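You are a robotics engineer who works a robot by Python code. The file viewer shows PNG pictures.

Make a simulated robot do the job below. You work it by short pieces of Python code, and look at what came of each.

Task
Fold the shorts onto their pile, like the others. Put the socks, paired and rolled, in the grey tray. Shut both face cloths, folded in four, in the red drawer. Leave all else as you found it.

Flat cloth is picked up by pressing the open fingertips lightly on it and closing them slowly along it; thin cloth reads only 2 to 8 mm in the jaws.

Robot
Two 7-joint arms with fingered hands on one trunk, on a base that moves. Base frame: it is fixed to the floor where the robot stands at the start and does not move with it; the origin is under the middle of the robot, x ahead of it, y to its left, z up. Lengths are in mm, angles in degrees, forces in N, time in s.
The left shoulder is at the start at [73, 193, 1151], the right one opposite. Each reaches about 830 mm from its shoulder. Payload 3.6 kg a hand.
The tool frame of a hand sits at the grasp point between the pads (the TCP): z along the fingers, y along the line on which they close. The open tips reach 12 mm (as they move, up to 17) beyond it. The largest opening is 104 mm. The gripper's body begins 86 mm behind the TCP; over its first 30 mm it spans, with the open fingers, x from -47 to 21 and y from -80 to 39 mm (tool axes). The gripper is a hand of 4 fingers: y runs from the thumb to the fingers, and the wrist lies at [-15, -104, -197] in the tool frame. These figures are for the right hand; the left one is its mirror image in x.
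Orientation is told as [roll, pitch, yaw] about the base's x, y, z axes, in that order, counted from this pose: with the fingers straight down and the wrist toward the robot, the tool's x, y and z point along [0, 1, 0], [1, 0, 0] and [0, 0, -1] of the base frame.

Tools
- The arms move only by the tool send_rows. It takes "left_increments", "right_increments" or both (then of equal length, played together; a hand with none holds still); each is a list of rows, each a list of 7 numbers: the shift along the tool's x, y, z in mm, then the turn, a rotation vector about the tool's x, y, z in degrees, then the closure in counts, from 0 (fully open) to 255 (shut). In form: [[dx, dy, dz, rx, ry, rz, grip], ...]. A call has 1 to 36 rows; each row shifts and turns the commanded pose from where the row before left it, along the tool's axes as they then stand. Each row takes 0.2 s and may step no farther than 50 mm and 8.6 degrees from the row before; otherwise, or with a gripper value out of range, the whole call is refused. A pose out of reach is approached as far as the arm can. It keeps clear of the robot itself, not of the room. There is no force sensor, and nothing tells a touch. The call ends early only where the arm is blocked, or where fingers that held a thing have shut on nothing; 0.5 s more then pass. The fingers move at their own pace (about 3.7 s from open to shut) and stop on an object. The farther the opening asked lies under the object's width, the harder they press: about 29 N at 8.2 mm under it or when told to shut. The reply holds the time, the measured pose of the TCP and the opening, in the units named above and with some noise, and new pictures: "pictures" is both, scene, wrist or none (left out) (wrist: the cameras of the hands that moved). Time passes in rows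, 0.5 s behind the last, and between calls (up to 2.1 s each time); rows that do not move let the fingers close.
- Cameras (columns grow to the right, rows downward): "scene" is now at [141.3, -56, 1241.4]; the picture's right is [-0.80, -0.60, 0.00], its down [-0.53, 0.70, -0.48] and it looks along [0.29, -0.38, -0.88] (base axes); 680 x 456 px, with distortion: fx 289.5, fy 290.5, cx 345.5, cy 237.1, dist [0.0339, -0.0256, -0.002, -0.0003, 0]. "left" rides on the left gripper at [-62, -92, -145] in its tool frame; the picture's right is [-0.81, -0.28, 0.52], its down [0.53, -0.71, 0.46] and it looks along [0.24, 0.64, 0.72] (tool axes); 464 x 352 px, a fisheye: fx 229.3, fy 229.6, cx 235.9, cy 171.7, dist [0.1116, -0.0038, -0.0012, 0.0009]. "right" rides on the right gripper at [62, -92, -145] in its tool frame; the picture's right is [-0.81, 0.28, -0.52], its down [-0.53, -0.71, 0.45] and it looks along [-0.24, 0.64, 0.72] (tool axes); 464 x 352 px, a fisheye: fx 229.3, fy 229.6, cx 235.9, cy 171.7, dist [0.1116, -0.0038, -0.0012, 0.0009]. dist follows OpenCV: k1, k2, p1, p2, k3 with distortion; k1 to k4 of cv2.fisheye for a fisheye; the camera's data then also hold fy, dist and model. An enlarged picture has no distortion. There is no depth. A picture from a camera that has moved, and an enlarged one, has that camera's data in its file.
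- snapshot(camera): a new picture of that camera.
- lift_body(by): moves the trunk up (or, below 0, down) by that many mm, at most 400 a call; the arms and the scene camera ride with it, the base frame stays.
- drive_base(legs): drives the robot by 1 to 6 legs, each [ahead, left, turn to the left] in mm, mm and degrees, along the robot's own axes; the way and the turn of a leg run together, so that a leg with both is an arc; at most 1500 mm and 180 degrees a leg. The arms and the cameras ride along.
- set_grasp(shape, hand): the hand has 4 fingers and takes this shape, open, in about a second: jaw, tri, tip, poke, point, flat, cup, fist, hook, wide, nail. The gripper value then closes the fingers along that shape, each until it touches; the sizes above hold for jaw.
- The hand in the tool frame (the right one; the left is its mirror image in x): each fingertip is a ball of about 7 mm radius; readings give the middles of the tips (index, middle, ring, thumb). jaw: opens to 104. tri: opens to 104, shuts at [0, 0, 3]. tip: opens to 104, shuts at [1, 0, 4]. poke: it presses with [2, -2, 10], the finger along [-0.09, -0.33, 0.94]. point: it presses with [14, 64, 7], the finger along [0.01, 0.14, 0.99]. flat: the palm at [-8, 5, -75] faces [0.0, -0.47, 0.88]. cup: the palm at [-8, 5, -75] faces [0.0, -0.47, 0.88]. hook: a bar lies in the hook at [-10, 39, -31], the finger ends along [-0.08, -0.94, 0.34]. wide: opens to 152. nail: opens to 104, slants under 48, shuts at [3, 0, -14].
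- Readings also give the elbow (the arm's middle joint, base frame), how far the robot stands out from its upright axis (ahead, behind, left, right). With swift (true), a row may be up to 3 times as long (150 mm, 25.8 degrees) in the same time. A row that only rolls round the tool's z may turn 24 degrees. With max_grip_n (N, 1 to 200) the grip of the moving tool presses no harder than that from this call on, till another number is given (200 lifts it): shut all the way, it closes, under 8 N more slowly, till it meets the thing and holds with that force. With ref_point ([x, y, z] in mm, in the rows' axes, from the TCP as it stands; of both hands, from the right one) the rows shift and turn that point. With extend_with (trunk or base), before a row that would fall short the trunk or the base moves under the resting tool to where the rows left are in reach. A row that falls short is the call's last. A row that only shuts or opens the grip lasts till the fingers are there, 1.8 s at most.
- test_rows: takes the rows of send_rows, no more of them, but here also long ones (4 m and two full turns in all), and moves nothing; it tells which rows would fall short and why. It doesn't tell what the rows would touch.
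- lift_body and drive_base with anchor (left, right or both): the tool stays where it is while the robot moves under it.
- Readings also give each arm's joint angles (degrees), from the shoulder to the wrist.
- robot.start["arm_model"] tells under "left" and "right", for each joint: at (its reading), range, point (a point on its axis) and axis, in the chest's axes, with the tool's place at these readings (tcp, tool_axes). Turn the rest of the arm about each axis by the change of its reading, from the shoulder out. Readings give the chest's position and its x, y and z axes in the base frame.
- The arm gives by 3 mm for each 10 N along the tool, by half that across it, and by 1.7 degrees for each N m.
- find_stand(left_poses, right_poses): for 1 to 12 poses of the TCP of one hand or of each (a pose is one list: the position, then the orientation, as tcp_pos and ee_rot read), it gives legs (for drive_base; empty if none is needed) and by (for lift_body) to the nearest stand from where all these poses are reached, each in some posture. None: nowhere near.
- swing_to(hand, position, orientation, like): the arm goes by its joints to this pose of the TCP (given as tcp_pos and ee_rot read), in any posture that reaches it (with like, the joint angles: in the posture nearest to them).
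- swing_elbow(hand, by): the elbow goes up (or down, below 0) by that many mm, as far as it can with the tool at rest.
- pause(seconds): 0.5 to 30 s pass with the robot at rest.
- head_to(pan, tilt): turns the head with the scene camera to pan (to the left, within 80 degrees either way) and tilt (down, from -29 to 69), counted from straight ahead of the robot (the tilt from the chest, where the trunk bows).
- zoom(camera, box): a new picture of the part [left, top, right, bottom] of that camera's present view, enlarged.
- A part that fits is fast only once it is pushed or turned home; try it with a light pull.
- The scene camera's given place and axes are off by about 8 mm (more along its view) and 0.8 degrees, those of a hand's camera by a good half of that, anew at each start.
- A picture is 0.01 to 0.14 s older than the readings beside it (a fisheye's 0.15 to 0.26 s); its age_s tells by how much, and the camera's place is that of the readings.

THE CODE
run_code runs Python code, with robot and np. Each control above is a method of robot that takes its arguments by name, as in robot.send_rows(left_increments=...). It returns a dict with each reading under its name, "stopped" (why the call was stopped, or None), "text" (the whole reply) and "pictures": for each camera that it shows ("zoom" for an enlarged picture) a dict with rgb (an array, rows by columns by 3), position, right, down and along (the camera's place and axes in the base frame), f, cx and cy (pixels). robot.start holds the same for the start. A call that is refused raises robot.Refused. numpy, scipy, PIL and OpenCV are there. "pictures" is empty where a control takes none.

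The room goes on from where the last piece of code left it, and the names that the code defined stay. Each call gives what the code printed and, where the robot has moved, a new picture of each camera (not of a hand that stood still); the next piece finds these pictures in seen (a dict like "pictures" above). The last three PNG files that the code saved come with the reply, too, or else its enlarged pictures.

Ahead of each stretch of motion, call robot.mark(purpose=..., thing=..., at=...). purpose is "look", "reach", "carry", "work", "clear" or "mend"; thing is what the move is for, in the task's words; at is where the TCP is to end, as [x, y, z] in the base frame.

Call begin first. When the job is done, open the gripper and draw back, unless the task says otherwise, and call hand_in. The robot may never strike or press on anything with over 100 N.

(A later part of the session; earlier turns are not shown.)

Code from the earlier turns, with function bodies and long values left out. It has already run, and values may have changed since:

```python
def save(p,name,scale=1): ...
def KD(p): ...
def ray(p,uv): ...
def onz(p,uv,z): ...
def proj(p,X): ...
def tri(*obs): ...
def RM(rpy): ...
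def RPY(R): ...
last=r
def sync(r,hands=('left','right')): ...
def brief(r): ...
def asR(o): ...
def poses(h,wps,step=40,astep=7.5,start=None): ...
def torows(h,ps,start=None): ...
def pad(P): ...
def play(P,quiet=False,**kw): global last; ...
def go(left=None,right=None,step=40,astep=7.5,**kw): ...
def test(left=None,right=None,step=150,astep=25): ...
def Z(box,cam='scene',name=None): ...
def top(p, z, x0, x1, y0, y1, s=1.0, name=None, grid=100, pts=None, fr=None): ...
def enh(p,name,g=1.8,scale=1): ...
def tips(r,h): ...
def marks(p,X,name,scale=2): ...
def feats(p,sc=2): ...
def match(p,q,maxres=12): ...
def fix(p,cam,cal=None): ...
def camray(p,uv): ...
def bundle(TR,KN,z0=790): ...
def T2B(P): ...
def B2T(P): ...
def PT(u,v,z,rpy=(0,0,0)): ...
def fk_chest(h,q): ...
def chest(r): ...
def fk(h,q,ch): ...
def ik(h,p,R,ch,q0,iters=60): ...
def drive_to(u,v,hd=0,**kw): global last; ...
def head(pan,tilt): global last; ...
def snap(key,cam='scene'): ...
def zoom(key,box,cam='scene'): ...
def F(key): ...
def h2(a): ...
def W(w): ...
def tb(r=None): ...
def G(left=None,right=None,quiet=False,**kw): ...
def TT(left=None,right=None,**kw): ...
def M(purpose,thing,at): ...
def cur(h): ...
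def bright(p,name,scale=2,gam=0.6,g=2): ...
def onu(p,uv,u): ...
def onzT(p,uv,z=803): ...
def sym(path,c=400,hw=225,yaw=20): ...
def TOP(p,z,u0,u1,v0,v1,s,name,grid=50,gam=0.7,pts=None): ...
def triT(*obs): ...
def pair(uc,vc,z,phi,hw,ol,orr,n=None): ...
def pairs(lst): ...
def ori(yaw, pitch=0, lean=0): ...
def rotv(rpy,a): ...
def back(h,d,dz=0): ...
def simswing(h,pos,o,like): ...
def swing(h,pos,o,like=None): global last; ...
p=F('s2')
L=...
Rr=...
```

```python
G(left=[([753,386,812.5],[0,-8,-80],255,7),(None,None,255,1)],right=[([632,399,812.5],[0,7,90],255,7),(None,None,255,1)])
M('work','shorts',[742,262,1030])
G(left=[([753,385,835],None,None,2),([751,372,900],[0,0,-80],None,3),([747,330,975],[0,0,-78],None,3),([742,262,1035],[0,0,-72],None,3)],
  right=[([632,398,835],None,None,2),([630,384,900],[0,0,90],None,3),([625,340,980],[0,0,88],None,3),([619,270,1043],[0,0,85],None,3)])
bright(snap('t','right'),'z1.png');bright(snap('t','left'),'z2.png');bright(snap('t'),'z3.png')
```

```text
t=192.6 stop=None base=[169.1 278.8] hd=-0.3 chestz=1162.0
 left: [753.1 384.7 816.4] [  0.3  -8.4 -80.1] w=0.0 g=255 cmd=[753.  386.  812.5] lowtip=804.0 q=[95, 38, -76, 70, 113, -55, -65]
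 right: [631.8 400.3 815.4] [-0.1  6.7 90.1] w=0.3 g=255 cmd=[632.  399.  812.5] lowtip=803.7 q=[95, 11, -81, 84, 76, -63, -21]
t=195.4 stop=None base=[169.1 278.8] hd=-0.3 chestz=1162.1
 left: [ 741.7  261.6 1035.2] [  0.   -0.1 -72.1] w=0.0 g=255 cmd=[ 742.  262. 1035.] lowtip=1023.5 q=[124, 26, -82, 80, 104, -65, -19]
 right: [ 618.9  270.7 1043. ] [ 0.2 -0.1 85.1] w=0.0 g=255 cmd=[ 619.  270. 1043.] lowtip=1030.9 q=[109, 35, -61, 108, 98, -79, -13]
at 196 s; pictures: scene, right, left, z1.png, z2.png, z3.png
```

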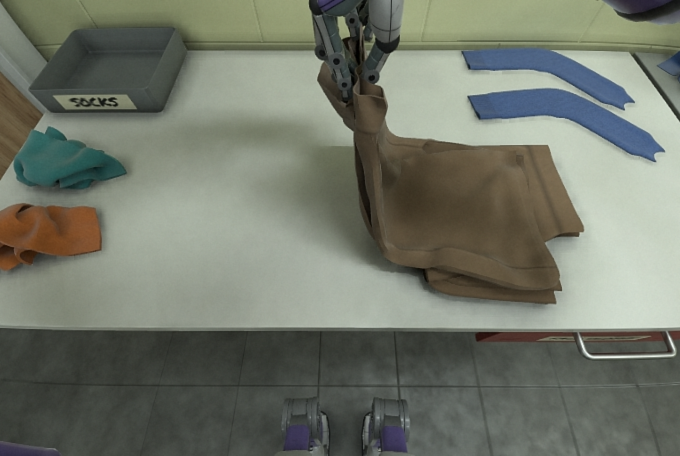

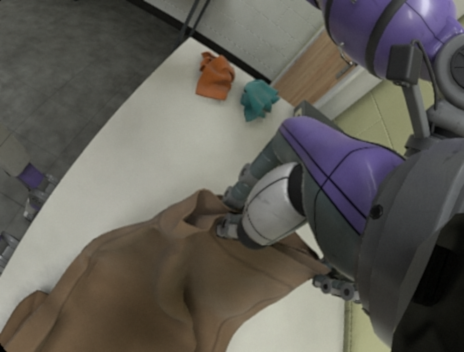

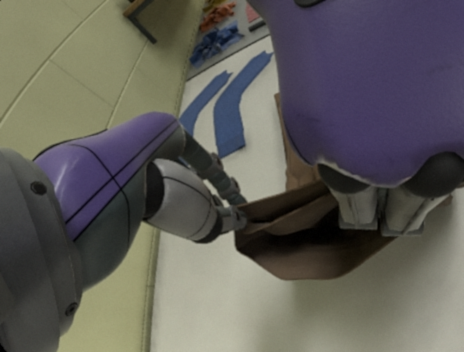

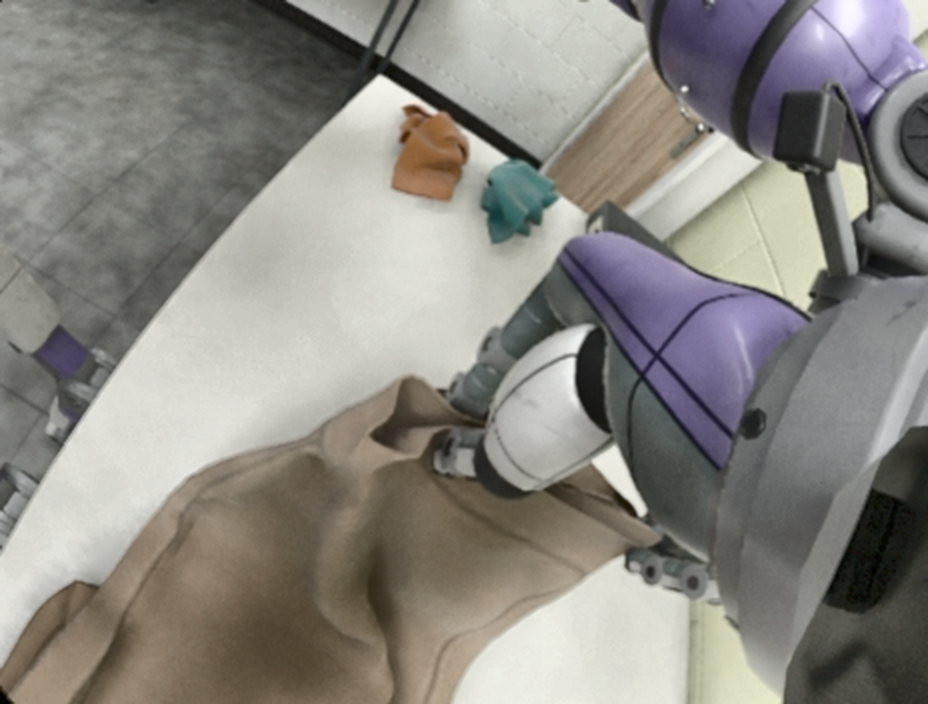

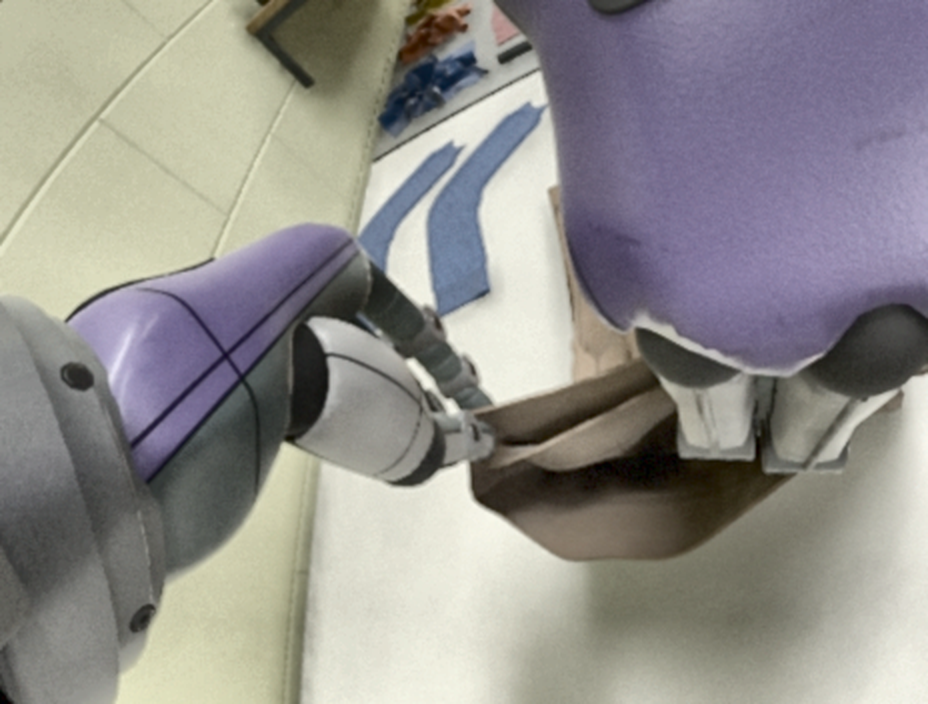

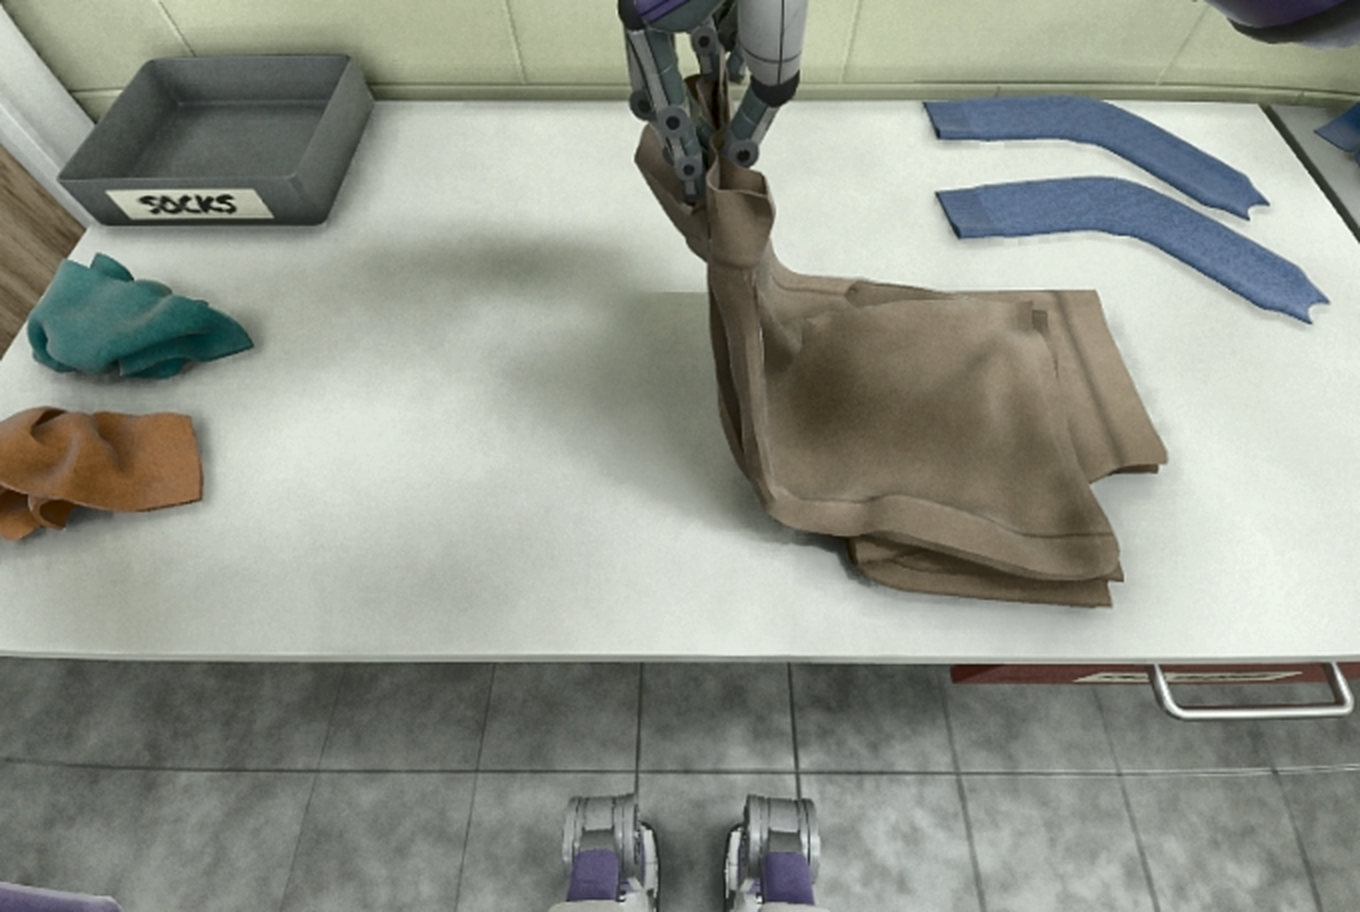

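```python
M('work','shorts',[728,-78,868])
drive_to(172,78,hd=-0.3)
L=[([734,-15,985],[0,0,-70],None,4),([730,-58,920],[0,5,-70],None,4),([728,-74,885],[0,8,-70],None,2)]
Rr=[([612,-10,988],[0,0,85],None,4),([608,-58,920],[0,-5,88],None,4),([606,-76,885],[0,-8,90],None,2)]
t=TT(left=L+[([728,-77,866],None,None)],right=Rr+[([606,-80,866],None,None)])
```

```text
t=198.7 stopped=None base=[186.7, 41.9, -10.3] chest=[239.1, 34.2, 1162.1] trunk=[-386.0, 150.0]
 left: [743.0, -72.1, 1035.4] [0.3, -0.1, -82.2] w=0.0 q=[124.0, 26.1, -82.3, 80.5, 103.6, -64.8, -18.6] elb=[597.0, 279.0, 1180.0] | cmd [ 743.   -72.1 1035.4]
 right: [623.7, -41.5, 1042.8] [0.2, -0.1, 75.0] w=0.0 q=[109.4, 34.8, -60.8, 108.2, 98.0, -78.7, -13.0] elb=[459.0, -361.0, 1120.0] | cmd [ 623.7  -41.5 1042.8]
base in T [176.5  74. ] -0.20000000000000107
every row is in reach
at 199 s; pictures: scene, right, left
```

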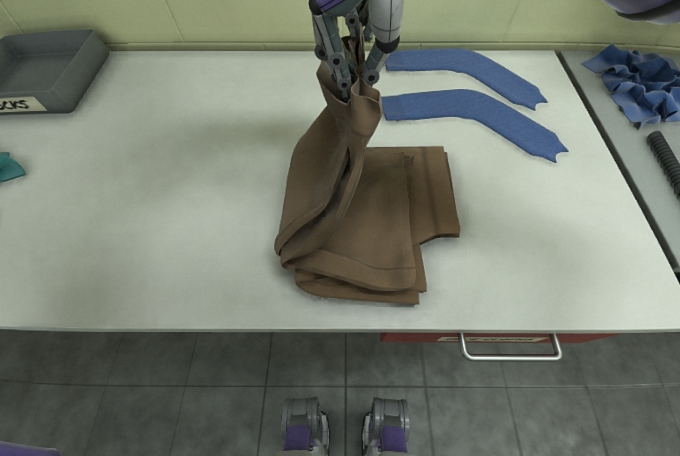

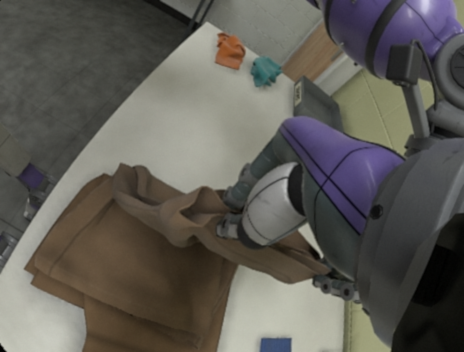

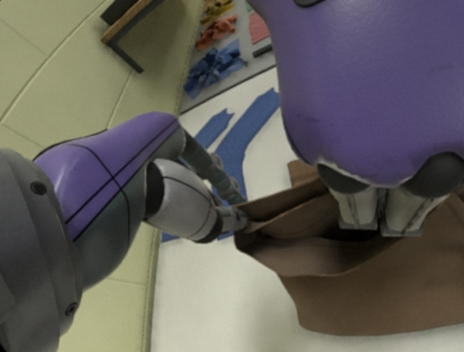

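```python
G(left=L,right=Rr)
bright(snap('t','right'),'z1.png');bright(snap('t','left'),'z2.png');bright(zoom('t',[260,120,490,320]),'z3.png')
```

```text
t=202.8 stop=None base=[176.4  73.9] hd=-0.2 chestz=1162.1
 left: [728.2 -73.  885.7] [ -0.2   7.8 -70. ] w=0.0 g=255 cmd=[728. -74. 885.] lowtip=872.2 q=[114, 1, -94, 63, 92, -56, -9]
 right: [605.8 -75.  885.1] [ 0.2 -7.8 89.7] w=0.0 g=255 cmd=[606. -76. 885.] lowtip=873.0 q=[81, 61, -58, 110, 108, -64, -54]
at 203 s; pictures: scene, right, left, z1.png, z2.png, z3.png
```

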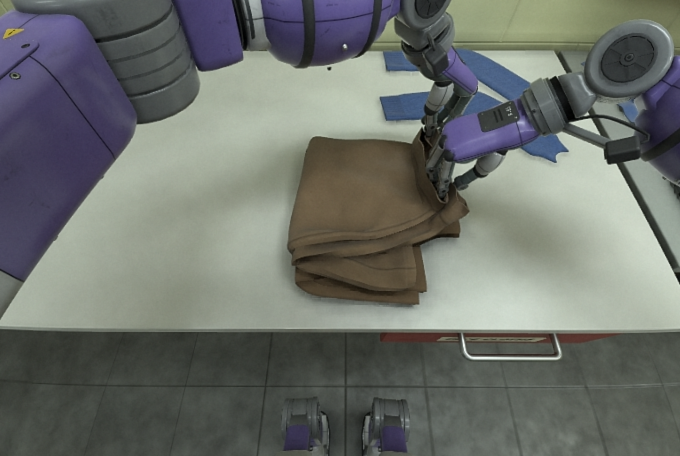

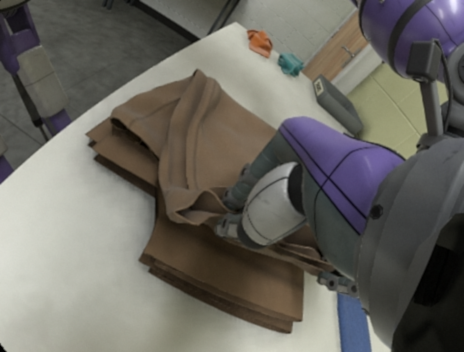

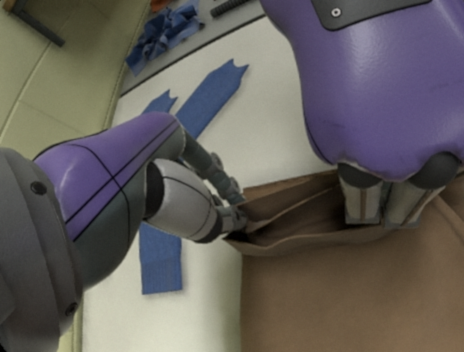

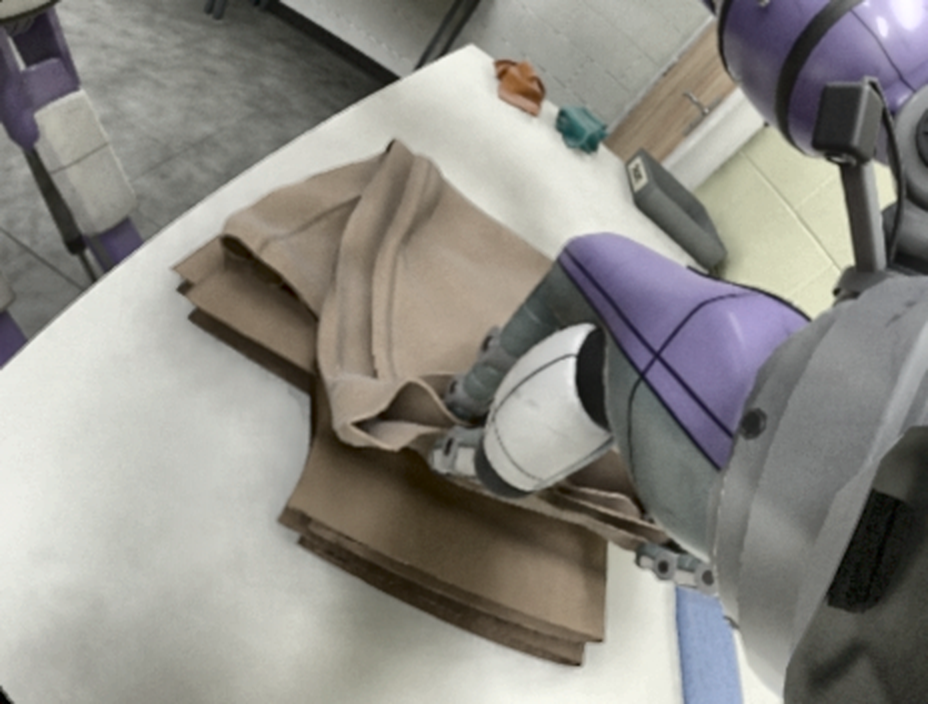

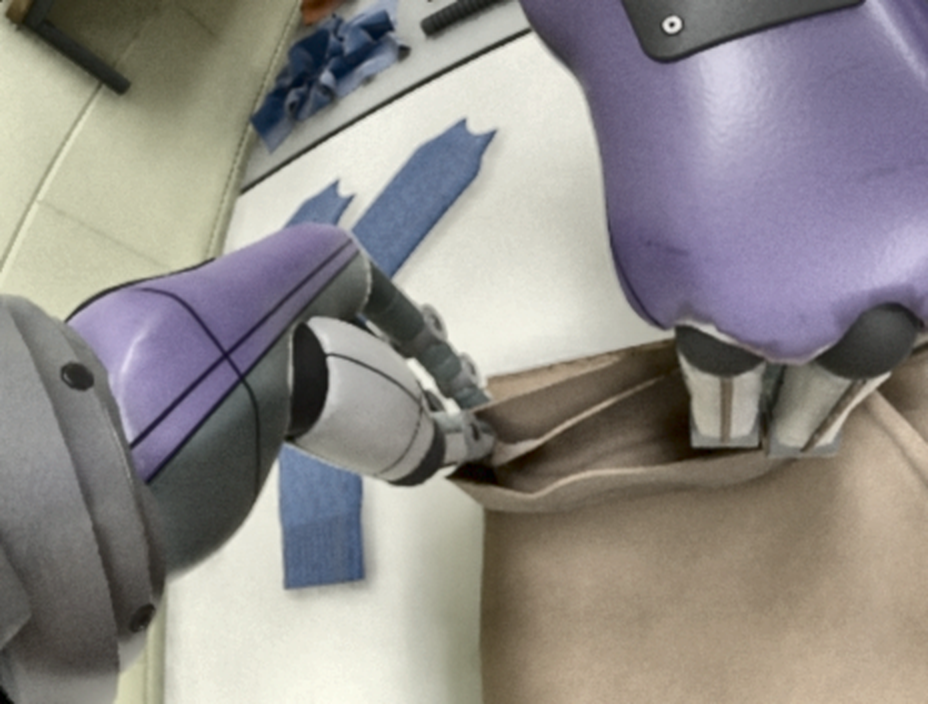

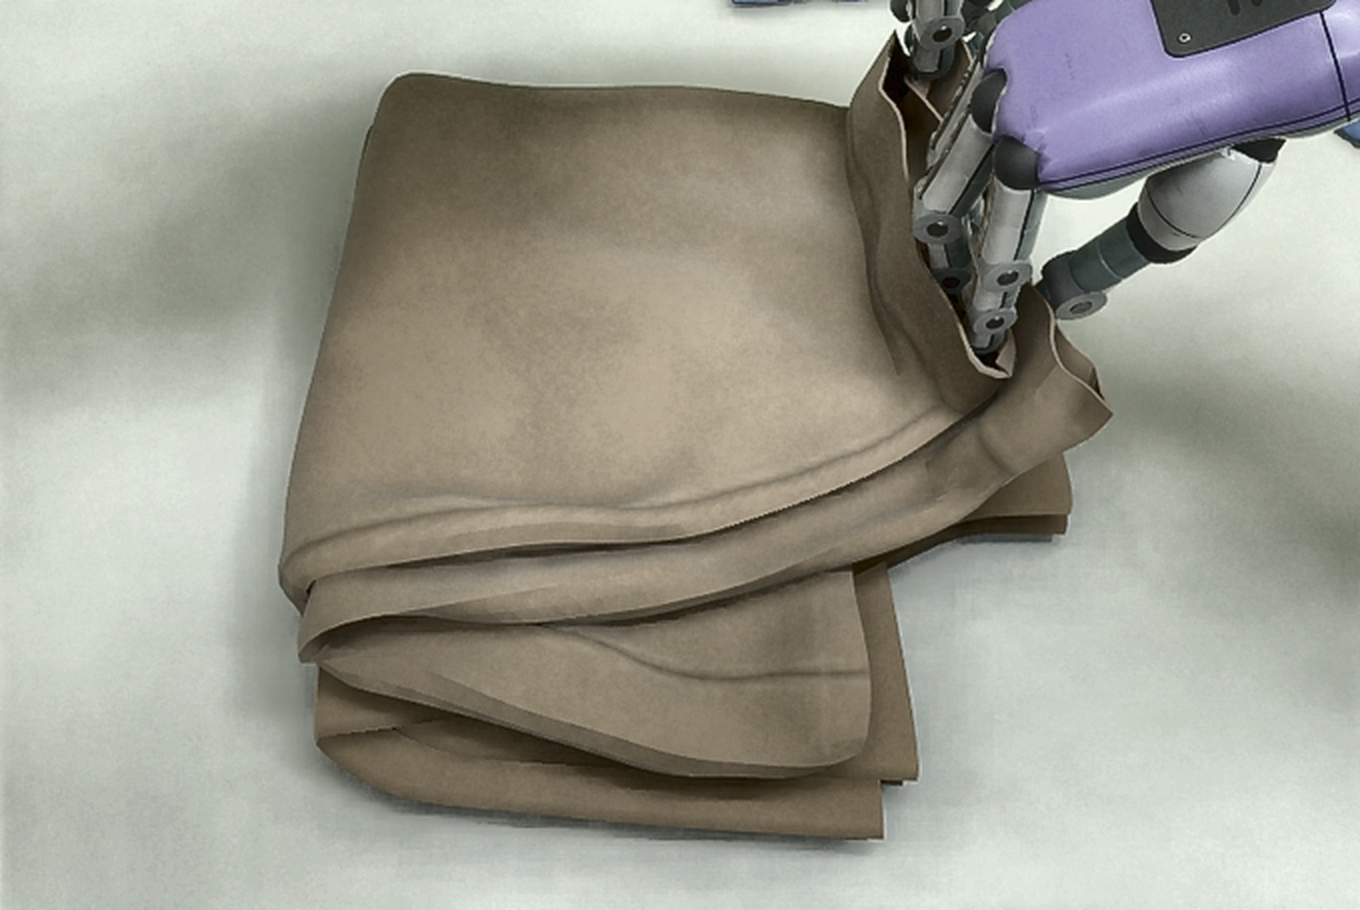

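```python
L=[([728,-88,868],[0,24,-70],None,5)]
Rr=[([606,-92,868],[0,-40,90],None,5)]
L2=[([730,-98,868],None,205,4),([738,-135,890],None,190,3),([740,-120,960],[0,5,-70],170,3),([720,250,1000],[0,0,-30],157,9)]
R2=[([606,-100,866],None,205,4),([606,-140,880],None,190,3),([610,-200,940],[0,-25,75],170,3),([680,-330,1000],[0,0,20],157,9)]
t=TT(left=L+L2,right=Rr+R2)
if 'every row' in t['text']:
    G(left=L,right=Rr)
    bright(zoom('t',[260,120,490,320]),'z3.png')
```

```text
left hand would fall short: row 9, 10, 11, 12 (row 9: joint 2 at its end (1 is at the shoulder); short by 4.0 mm and 0.0 degrees; another posture of the arm reaches the last pose; with extend_with the robot looks for a place from which the rows are in reach)
at 203 s; pictures: scene
```

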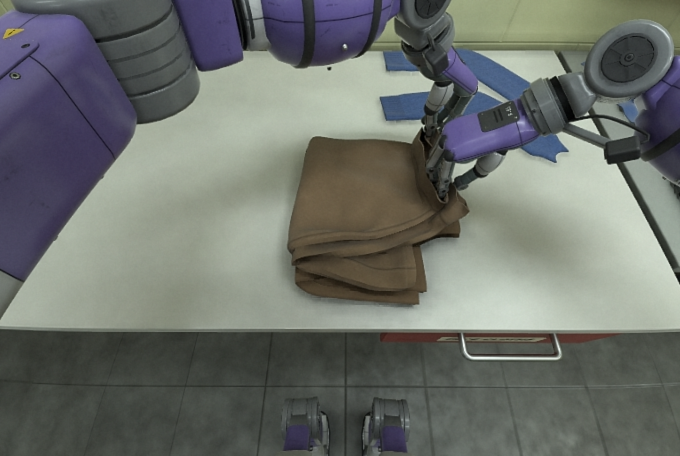

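```python
L=[([728,-88,868],[0,16,-70],None,5)]
L2=[([730,-98,868],[0,14,-70],205,4),([736,-125,895],[0,5,-70],190,3),([738,-110,960],[0,0,-65],170,3),([720,250,1000],[0,0,-30],157,9)]
t=TT(left=L+L2,right=Rr+R2)
if 'every row' in t['text']:
    G(left=L,right=Rr)
    bright(zoom('t',[260,120,490,320]),'z3.png')
```

```text
every row is in reach
t=204.3 stop=None base=[176.4  73.9] hd=-0.2 chestz=1161.6
 left: [727.5 -87.2 868.5] [ -0.   15.8 -70.1] w=0.0 g=255 cmd=[728. -88. 868.] lowtip=853.8 q=[114, -9, -95, 48, 94, -63, -14]
 right: [606.3 -90.8 868.8] [ -0.2 -40.2  90. ] w=0.0 g=255 cmd=[606. -92. 868.] lowtip=852.1 q=[60, 60, -45, 91, 144, -66, -96]
at 204 s; pictures: scene, right, left, z3.png
```

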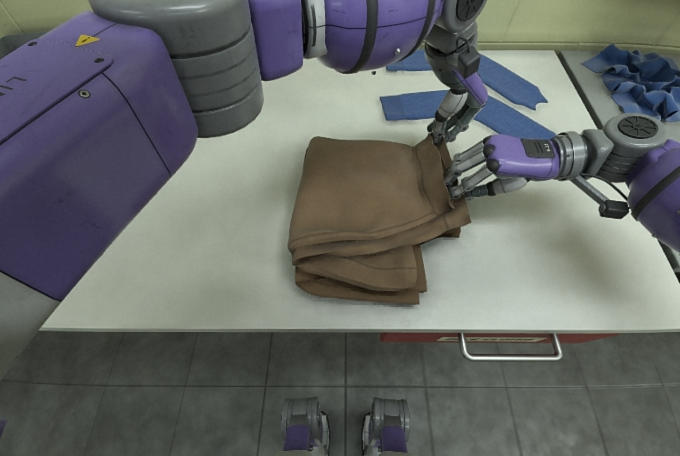

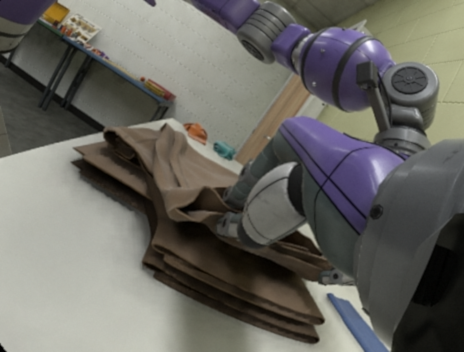

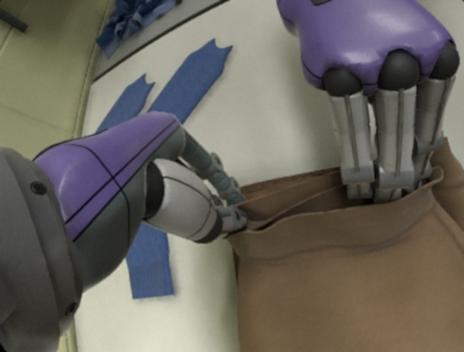

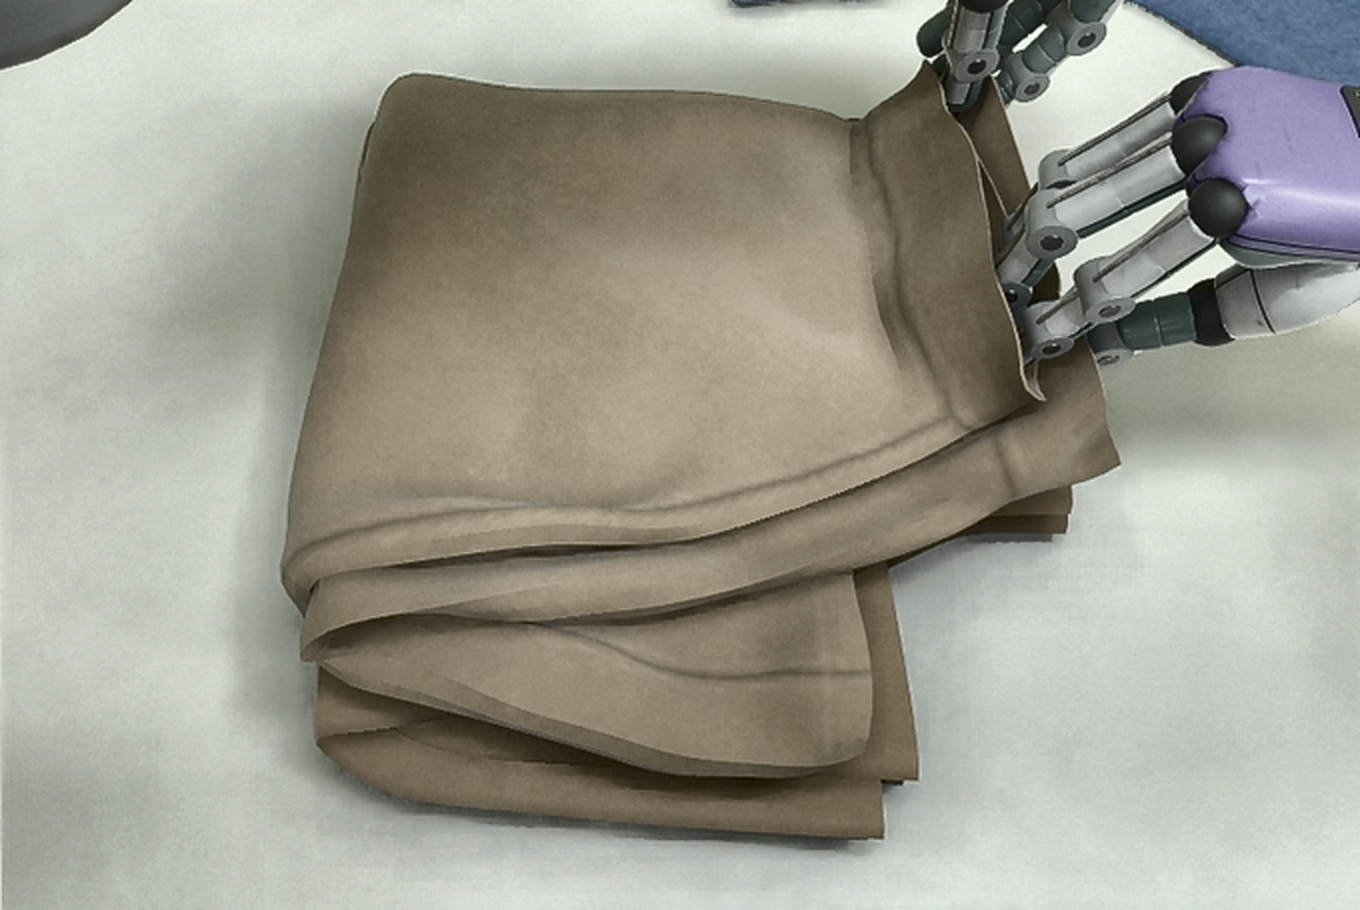

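```python
M('clear','shorts',[680,-330,1000])
G(left=L2,right=R2)
bright(zoom('s1',[260,120,490,320]),'z1.png')
TOP(F('s1'),845,420,800,-150,200,2.5,'z2.png')
bright(snap('r1','right'),'z3.png')
```

```text
t=208.7 stop=None base=[176.4  73.8] hd=-0.2 chestz=1162.7
 left: [720.  250.6 999.9] [  0.1   0.  -30.3] w=39.7 g=157 cmd=[ 720.  250. 1000.] lowtip=988.5 q=[128, 59, -94, 109, 82, -58, 24]
 right: [ 679.9 -329.2 1000.7] [-0.1 -0.1 19.8] w=39.1 g=157 cmd=[ 680. -330. 1000.] lowtip=989.4 q=[76, 81, -33, 100, 89, -68, -5]
at 209 s; pictures: scene, right, left, z1.png, z2.png, z3.png
```

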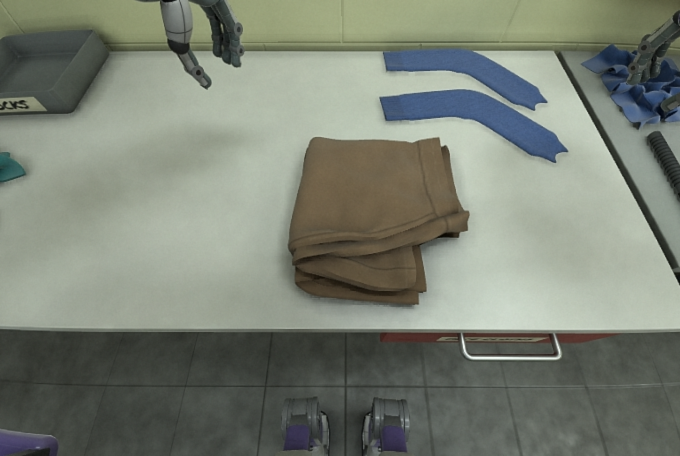

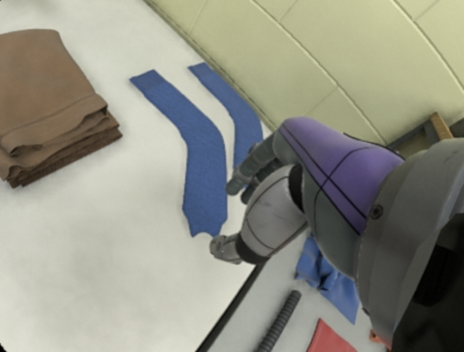

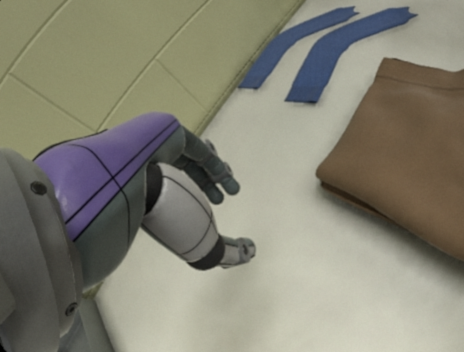

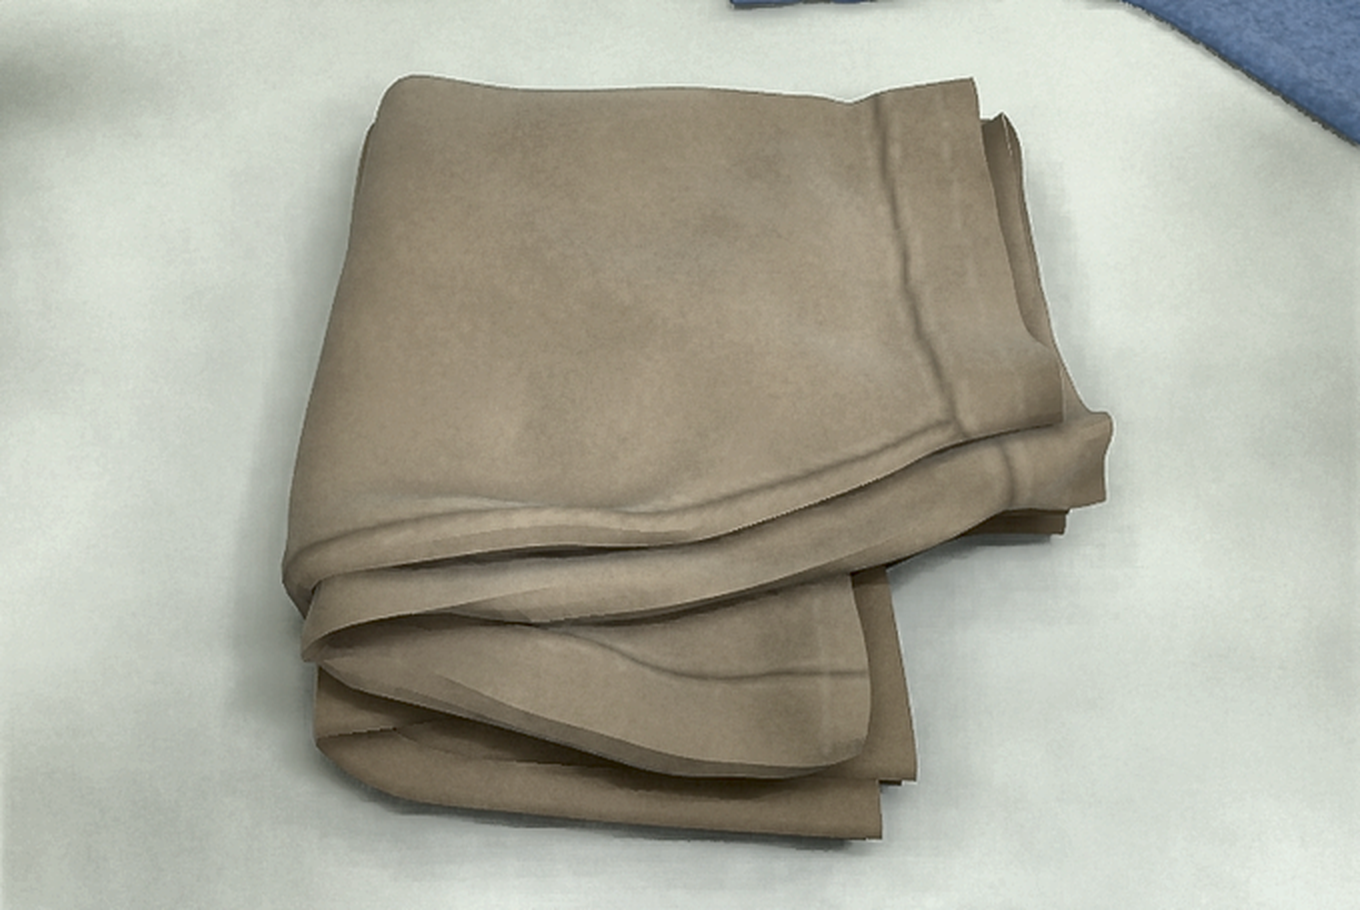

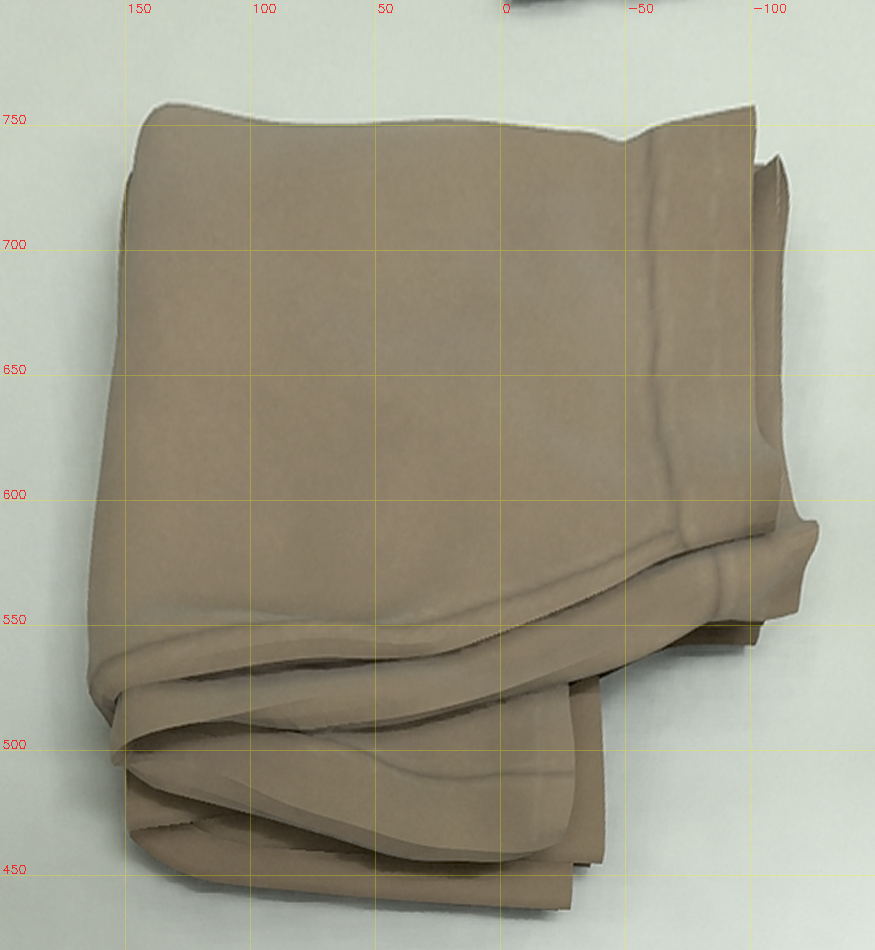

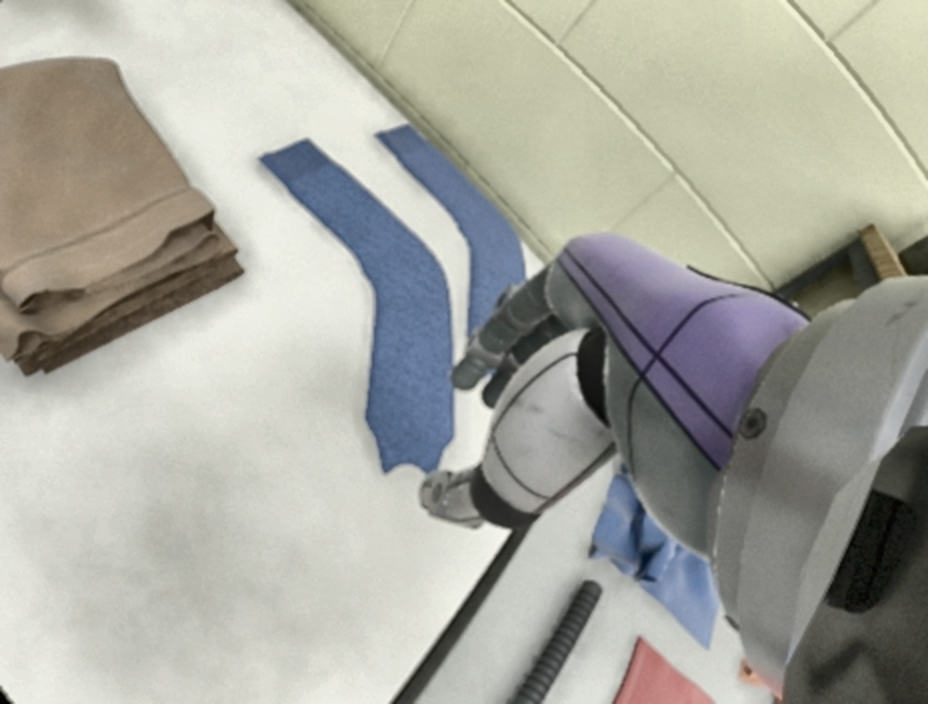

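```python
p=zoom('k1',[370,35,590,175])
TOP(p,804,680,1140,-440,40,2.2,'z1.png',grid=20)
bright(zoom('k2',[160,140,270,250],'right'),'z2.png')
```

```text
at 209 s; pictures: z1.png, z2.png
```

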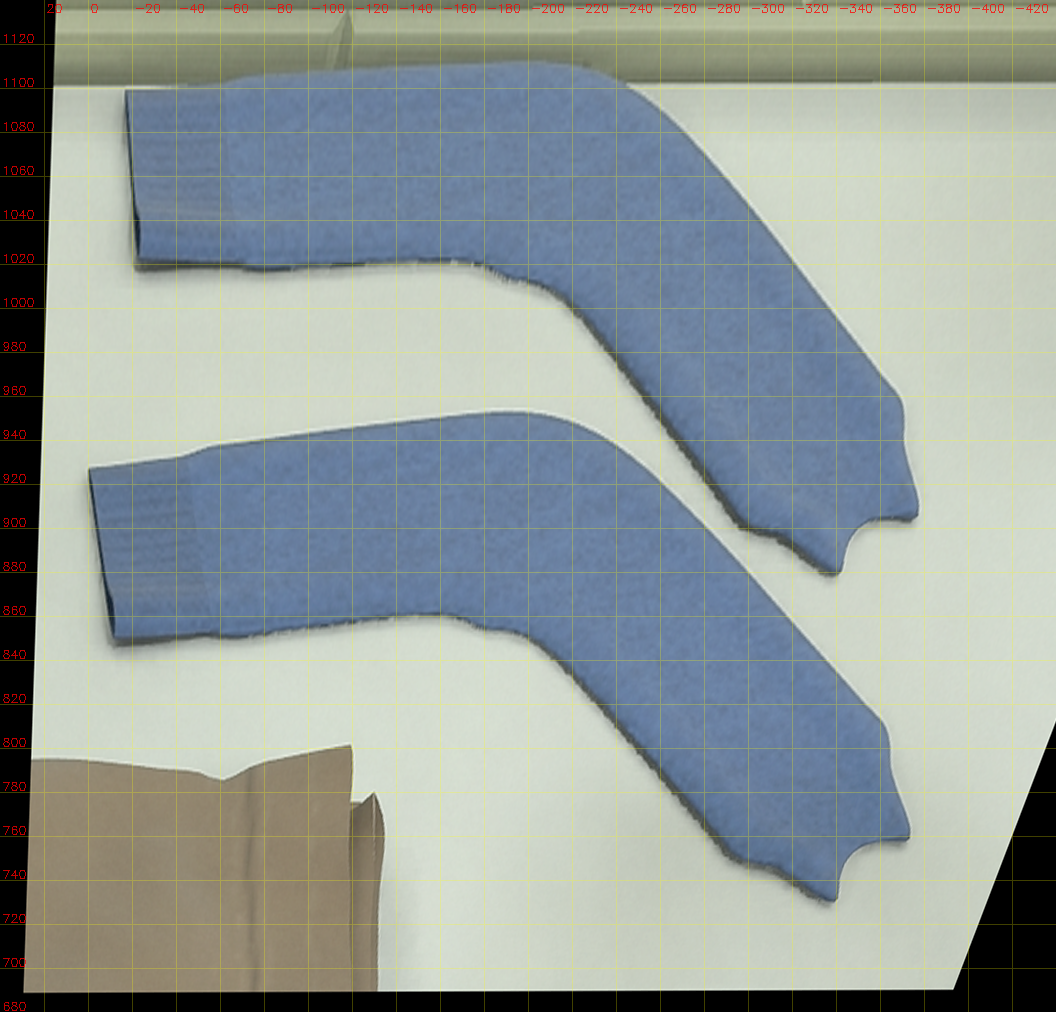

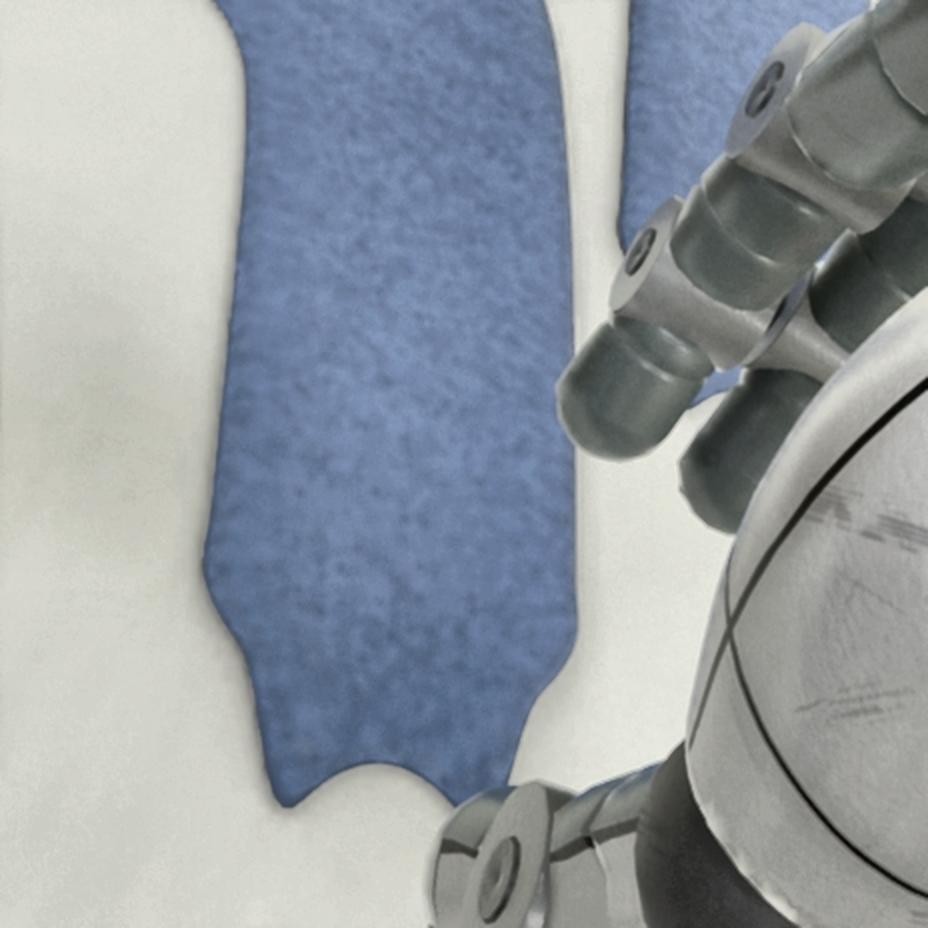

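```python
M('reach','socks',[900,-348,813])
drive_to(212,-185)
p=zoom('k1',[220,40,520,220]); bright(snap('t'),'a.png')
TOP(p,804,700,980,-420,-240,4,'z1.png',grid=20)
Rr=[([880,-380,920],[0,-2,38],157),([900,-348,850],[0,-3,40],157,3),([900,-348,824],None,None,2),([900,-348,812],None,None,2)]
t=TT(right=Rr)
```

```text
t=211.7 stopped=None base=[174.1, -214.0, -9.9] chest=[228.9, -222.5, 1162.7] trunk=[-386.0, 150.0]
 left: [742.5, -133.9, 1000.0] [0.0, 0.0, -39.6] w=39.7 q=[128.6, 58.9, -93.5, 109.4, 81.3, -58.3, 24.8] elb=[505.0, 179.0, 1181.0] | cmd [ 742.5 -133.9 1000. ]
 right: [603.4, -698.3, 1000.9] [-0.2, -0.1, 10.0] w=39.1 q=[75.9, 80.9, -33.0, 99.9, 89.1, -67.8, -5.1] elb=[222.0, -728.0, 1126.0] | cmd [ 603.4 -698.3 1000.9]
base in T [ 208.9 -180.2] 0.1999999999999993
every row is in reach
at 212 s; pictures: scene, right, left, a.png, z1.png
```

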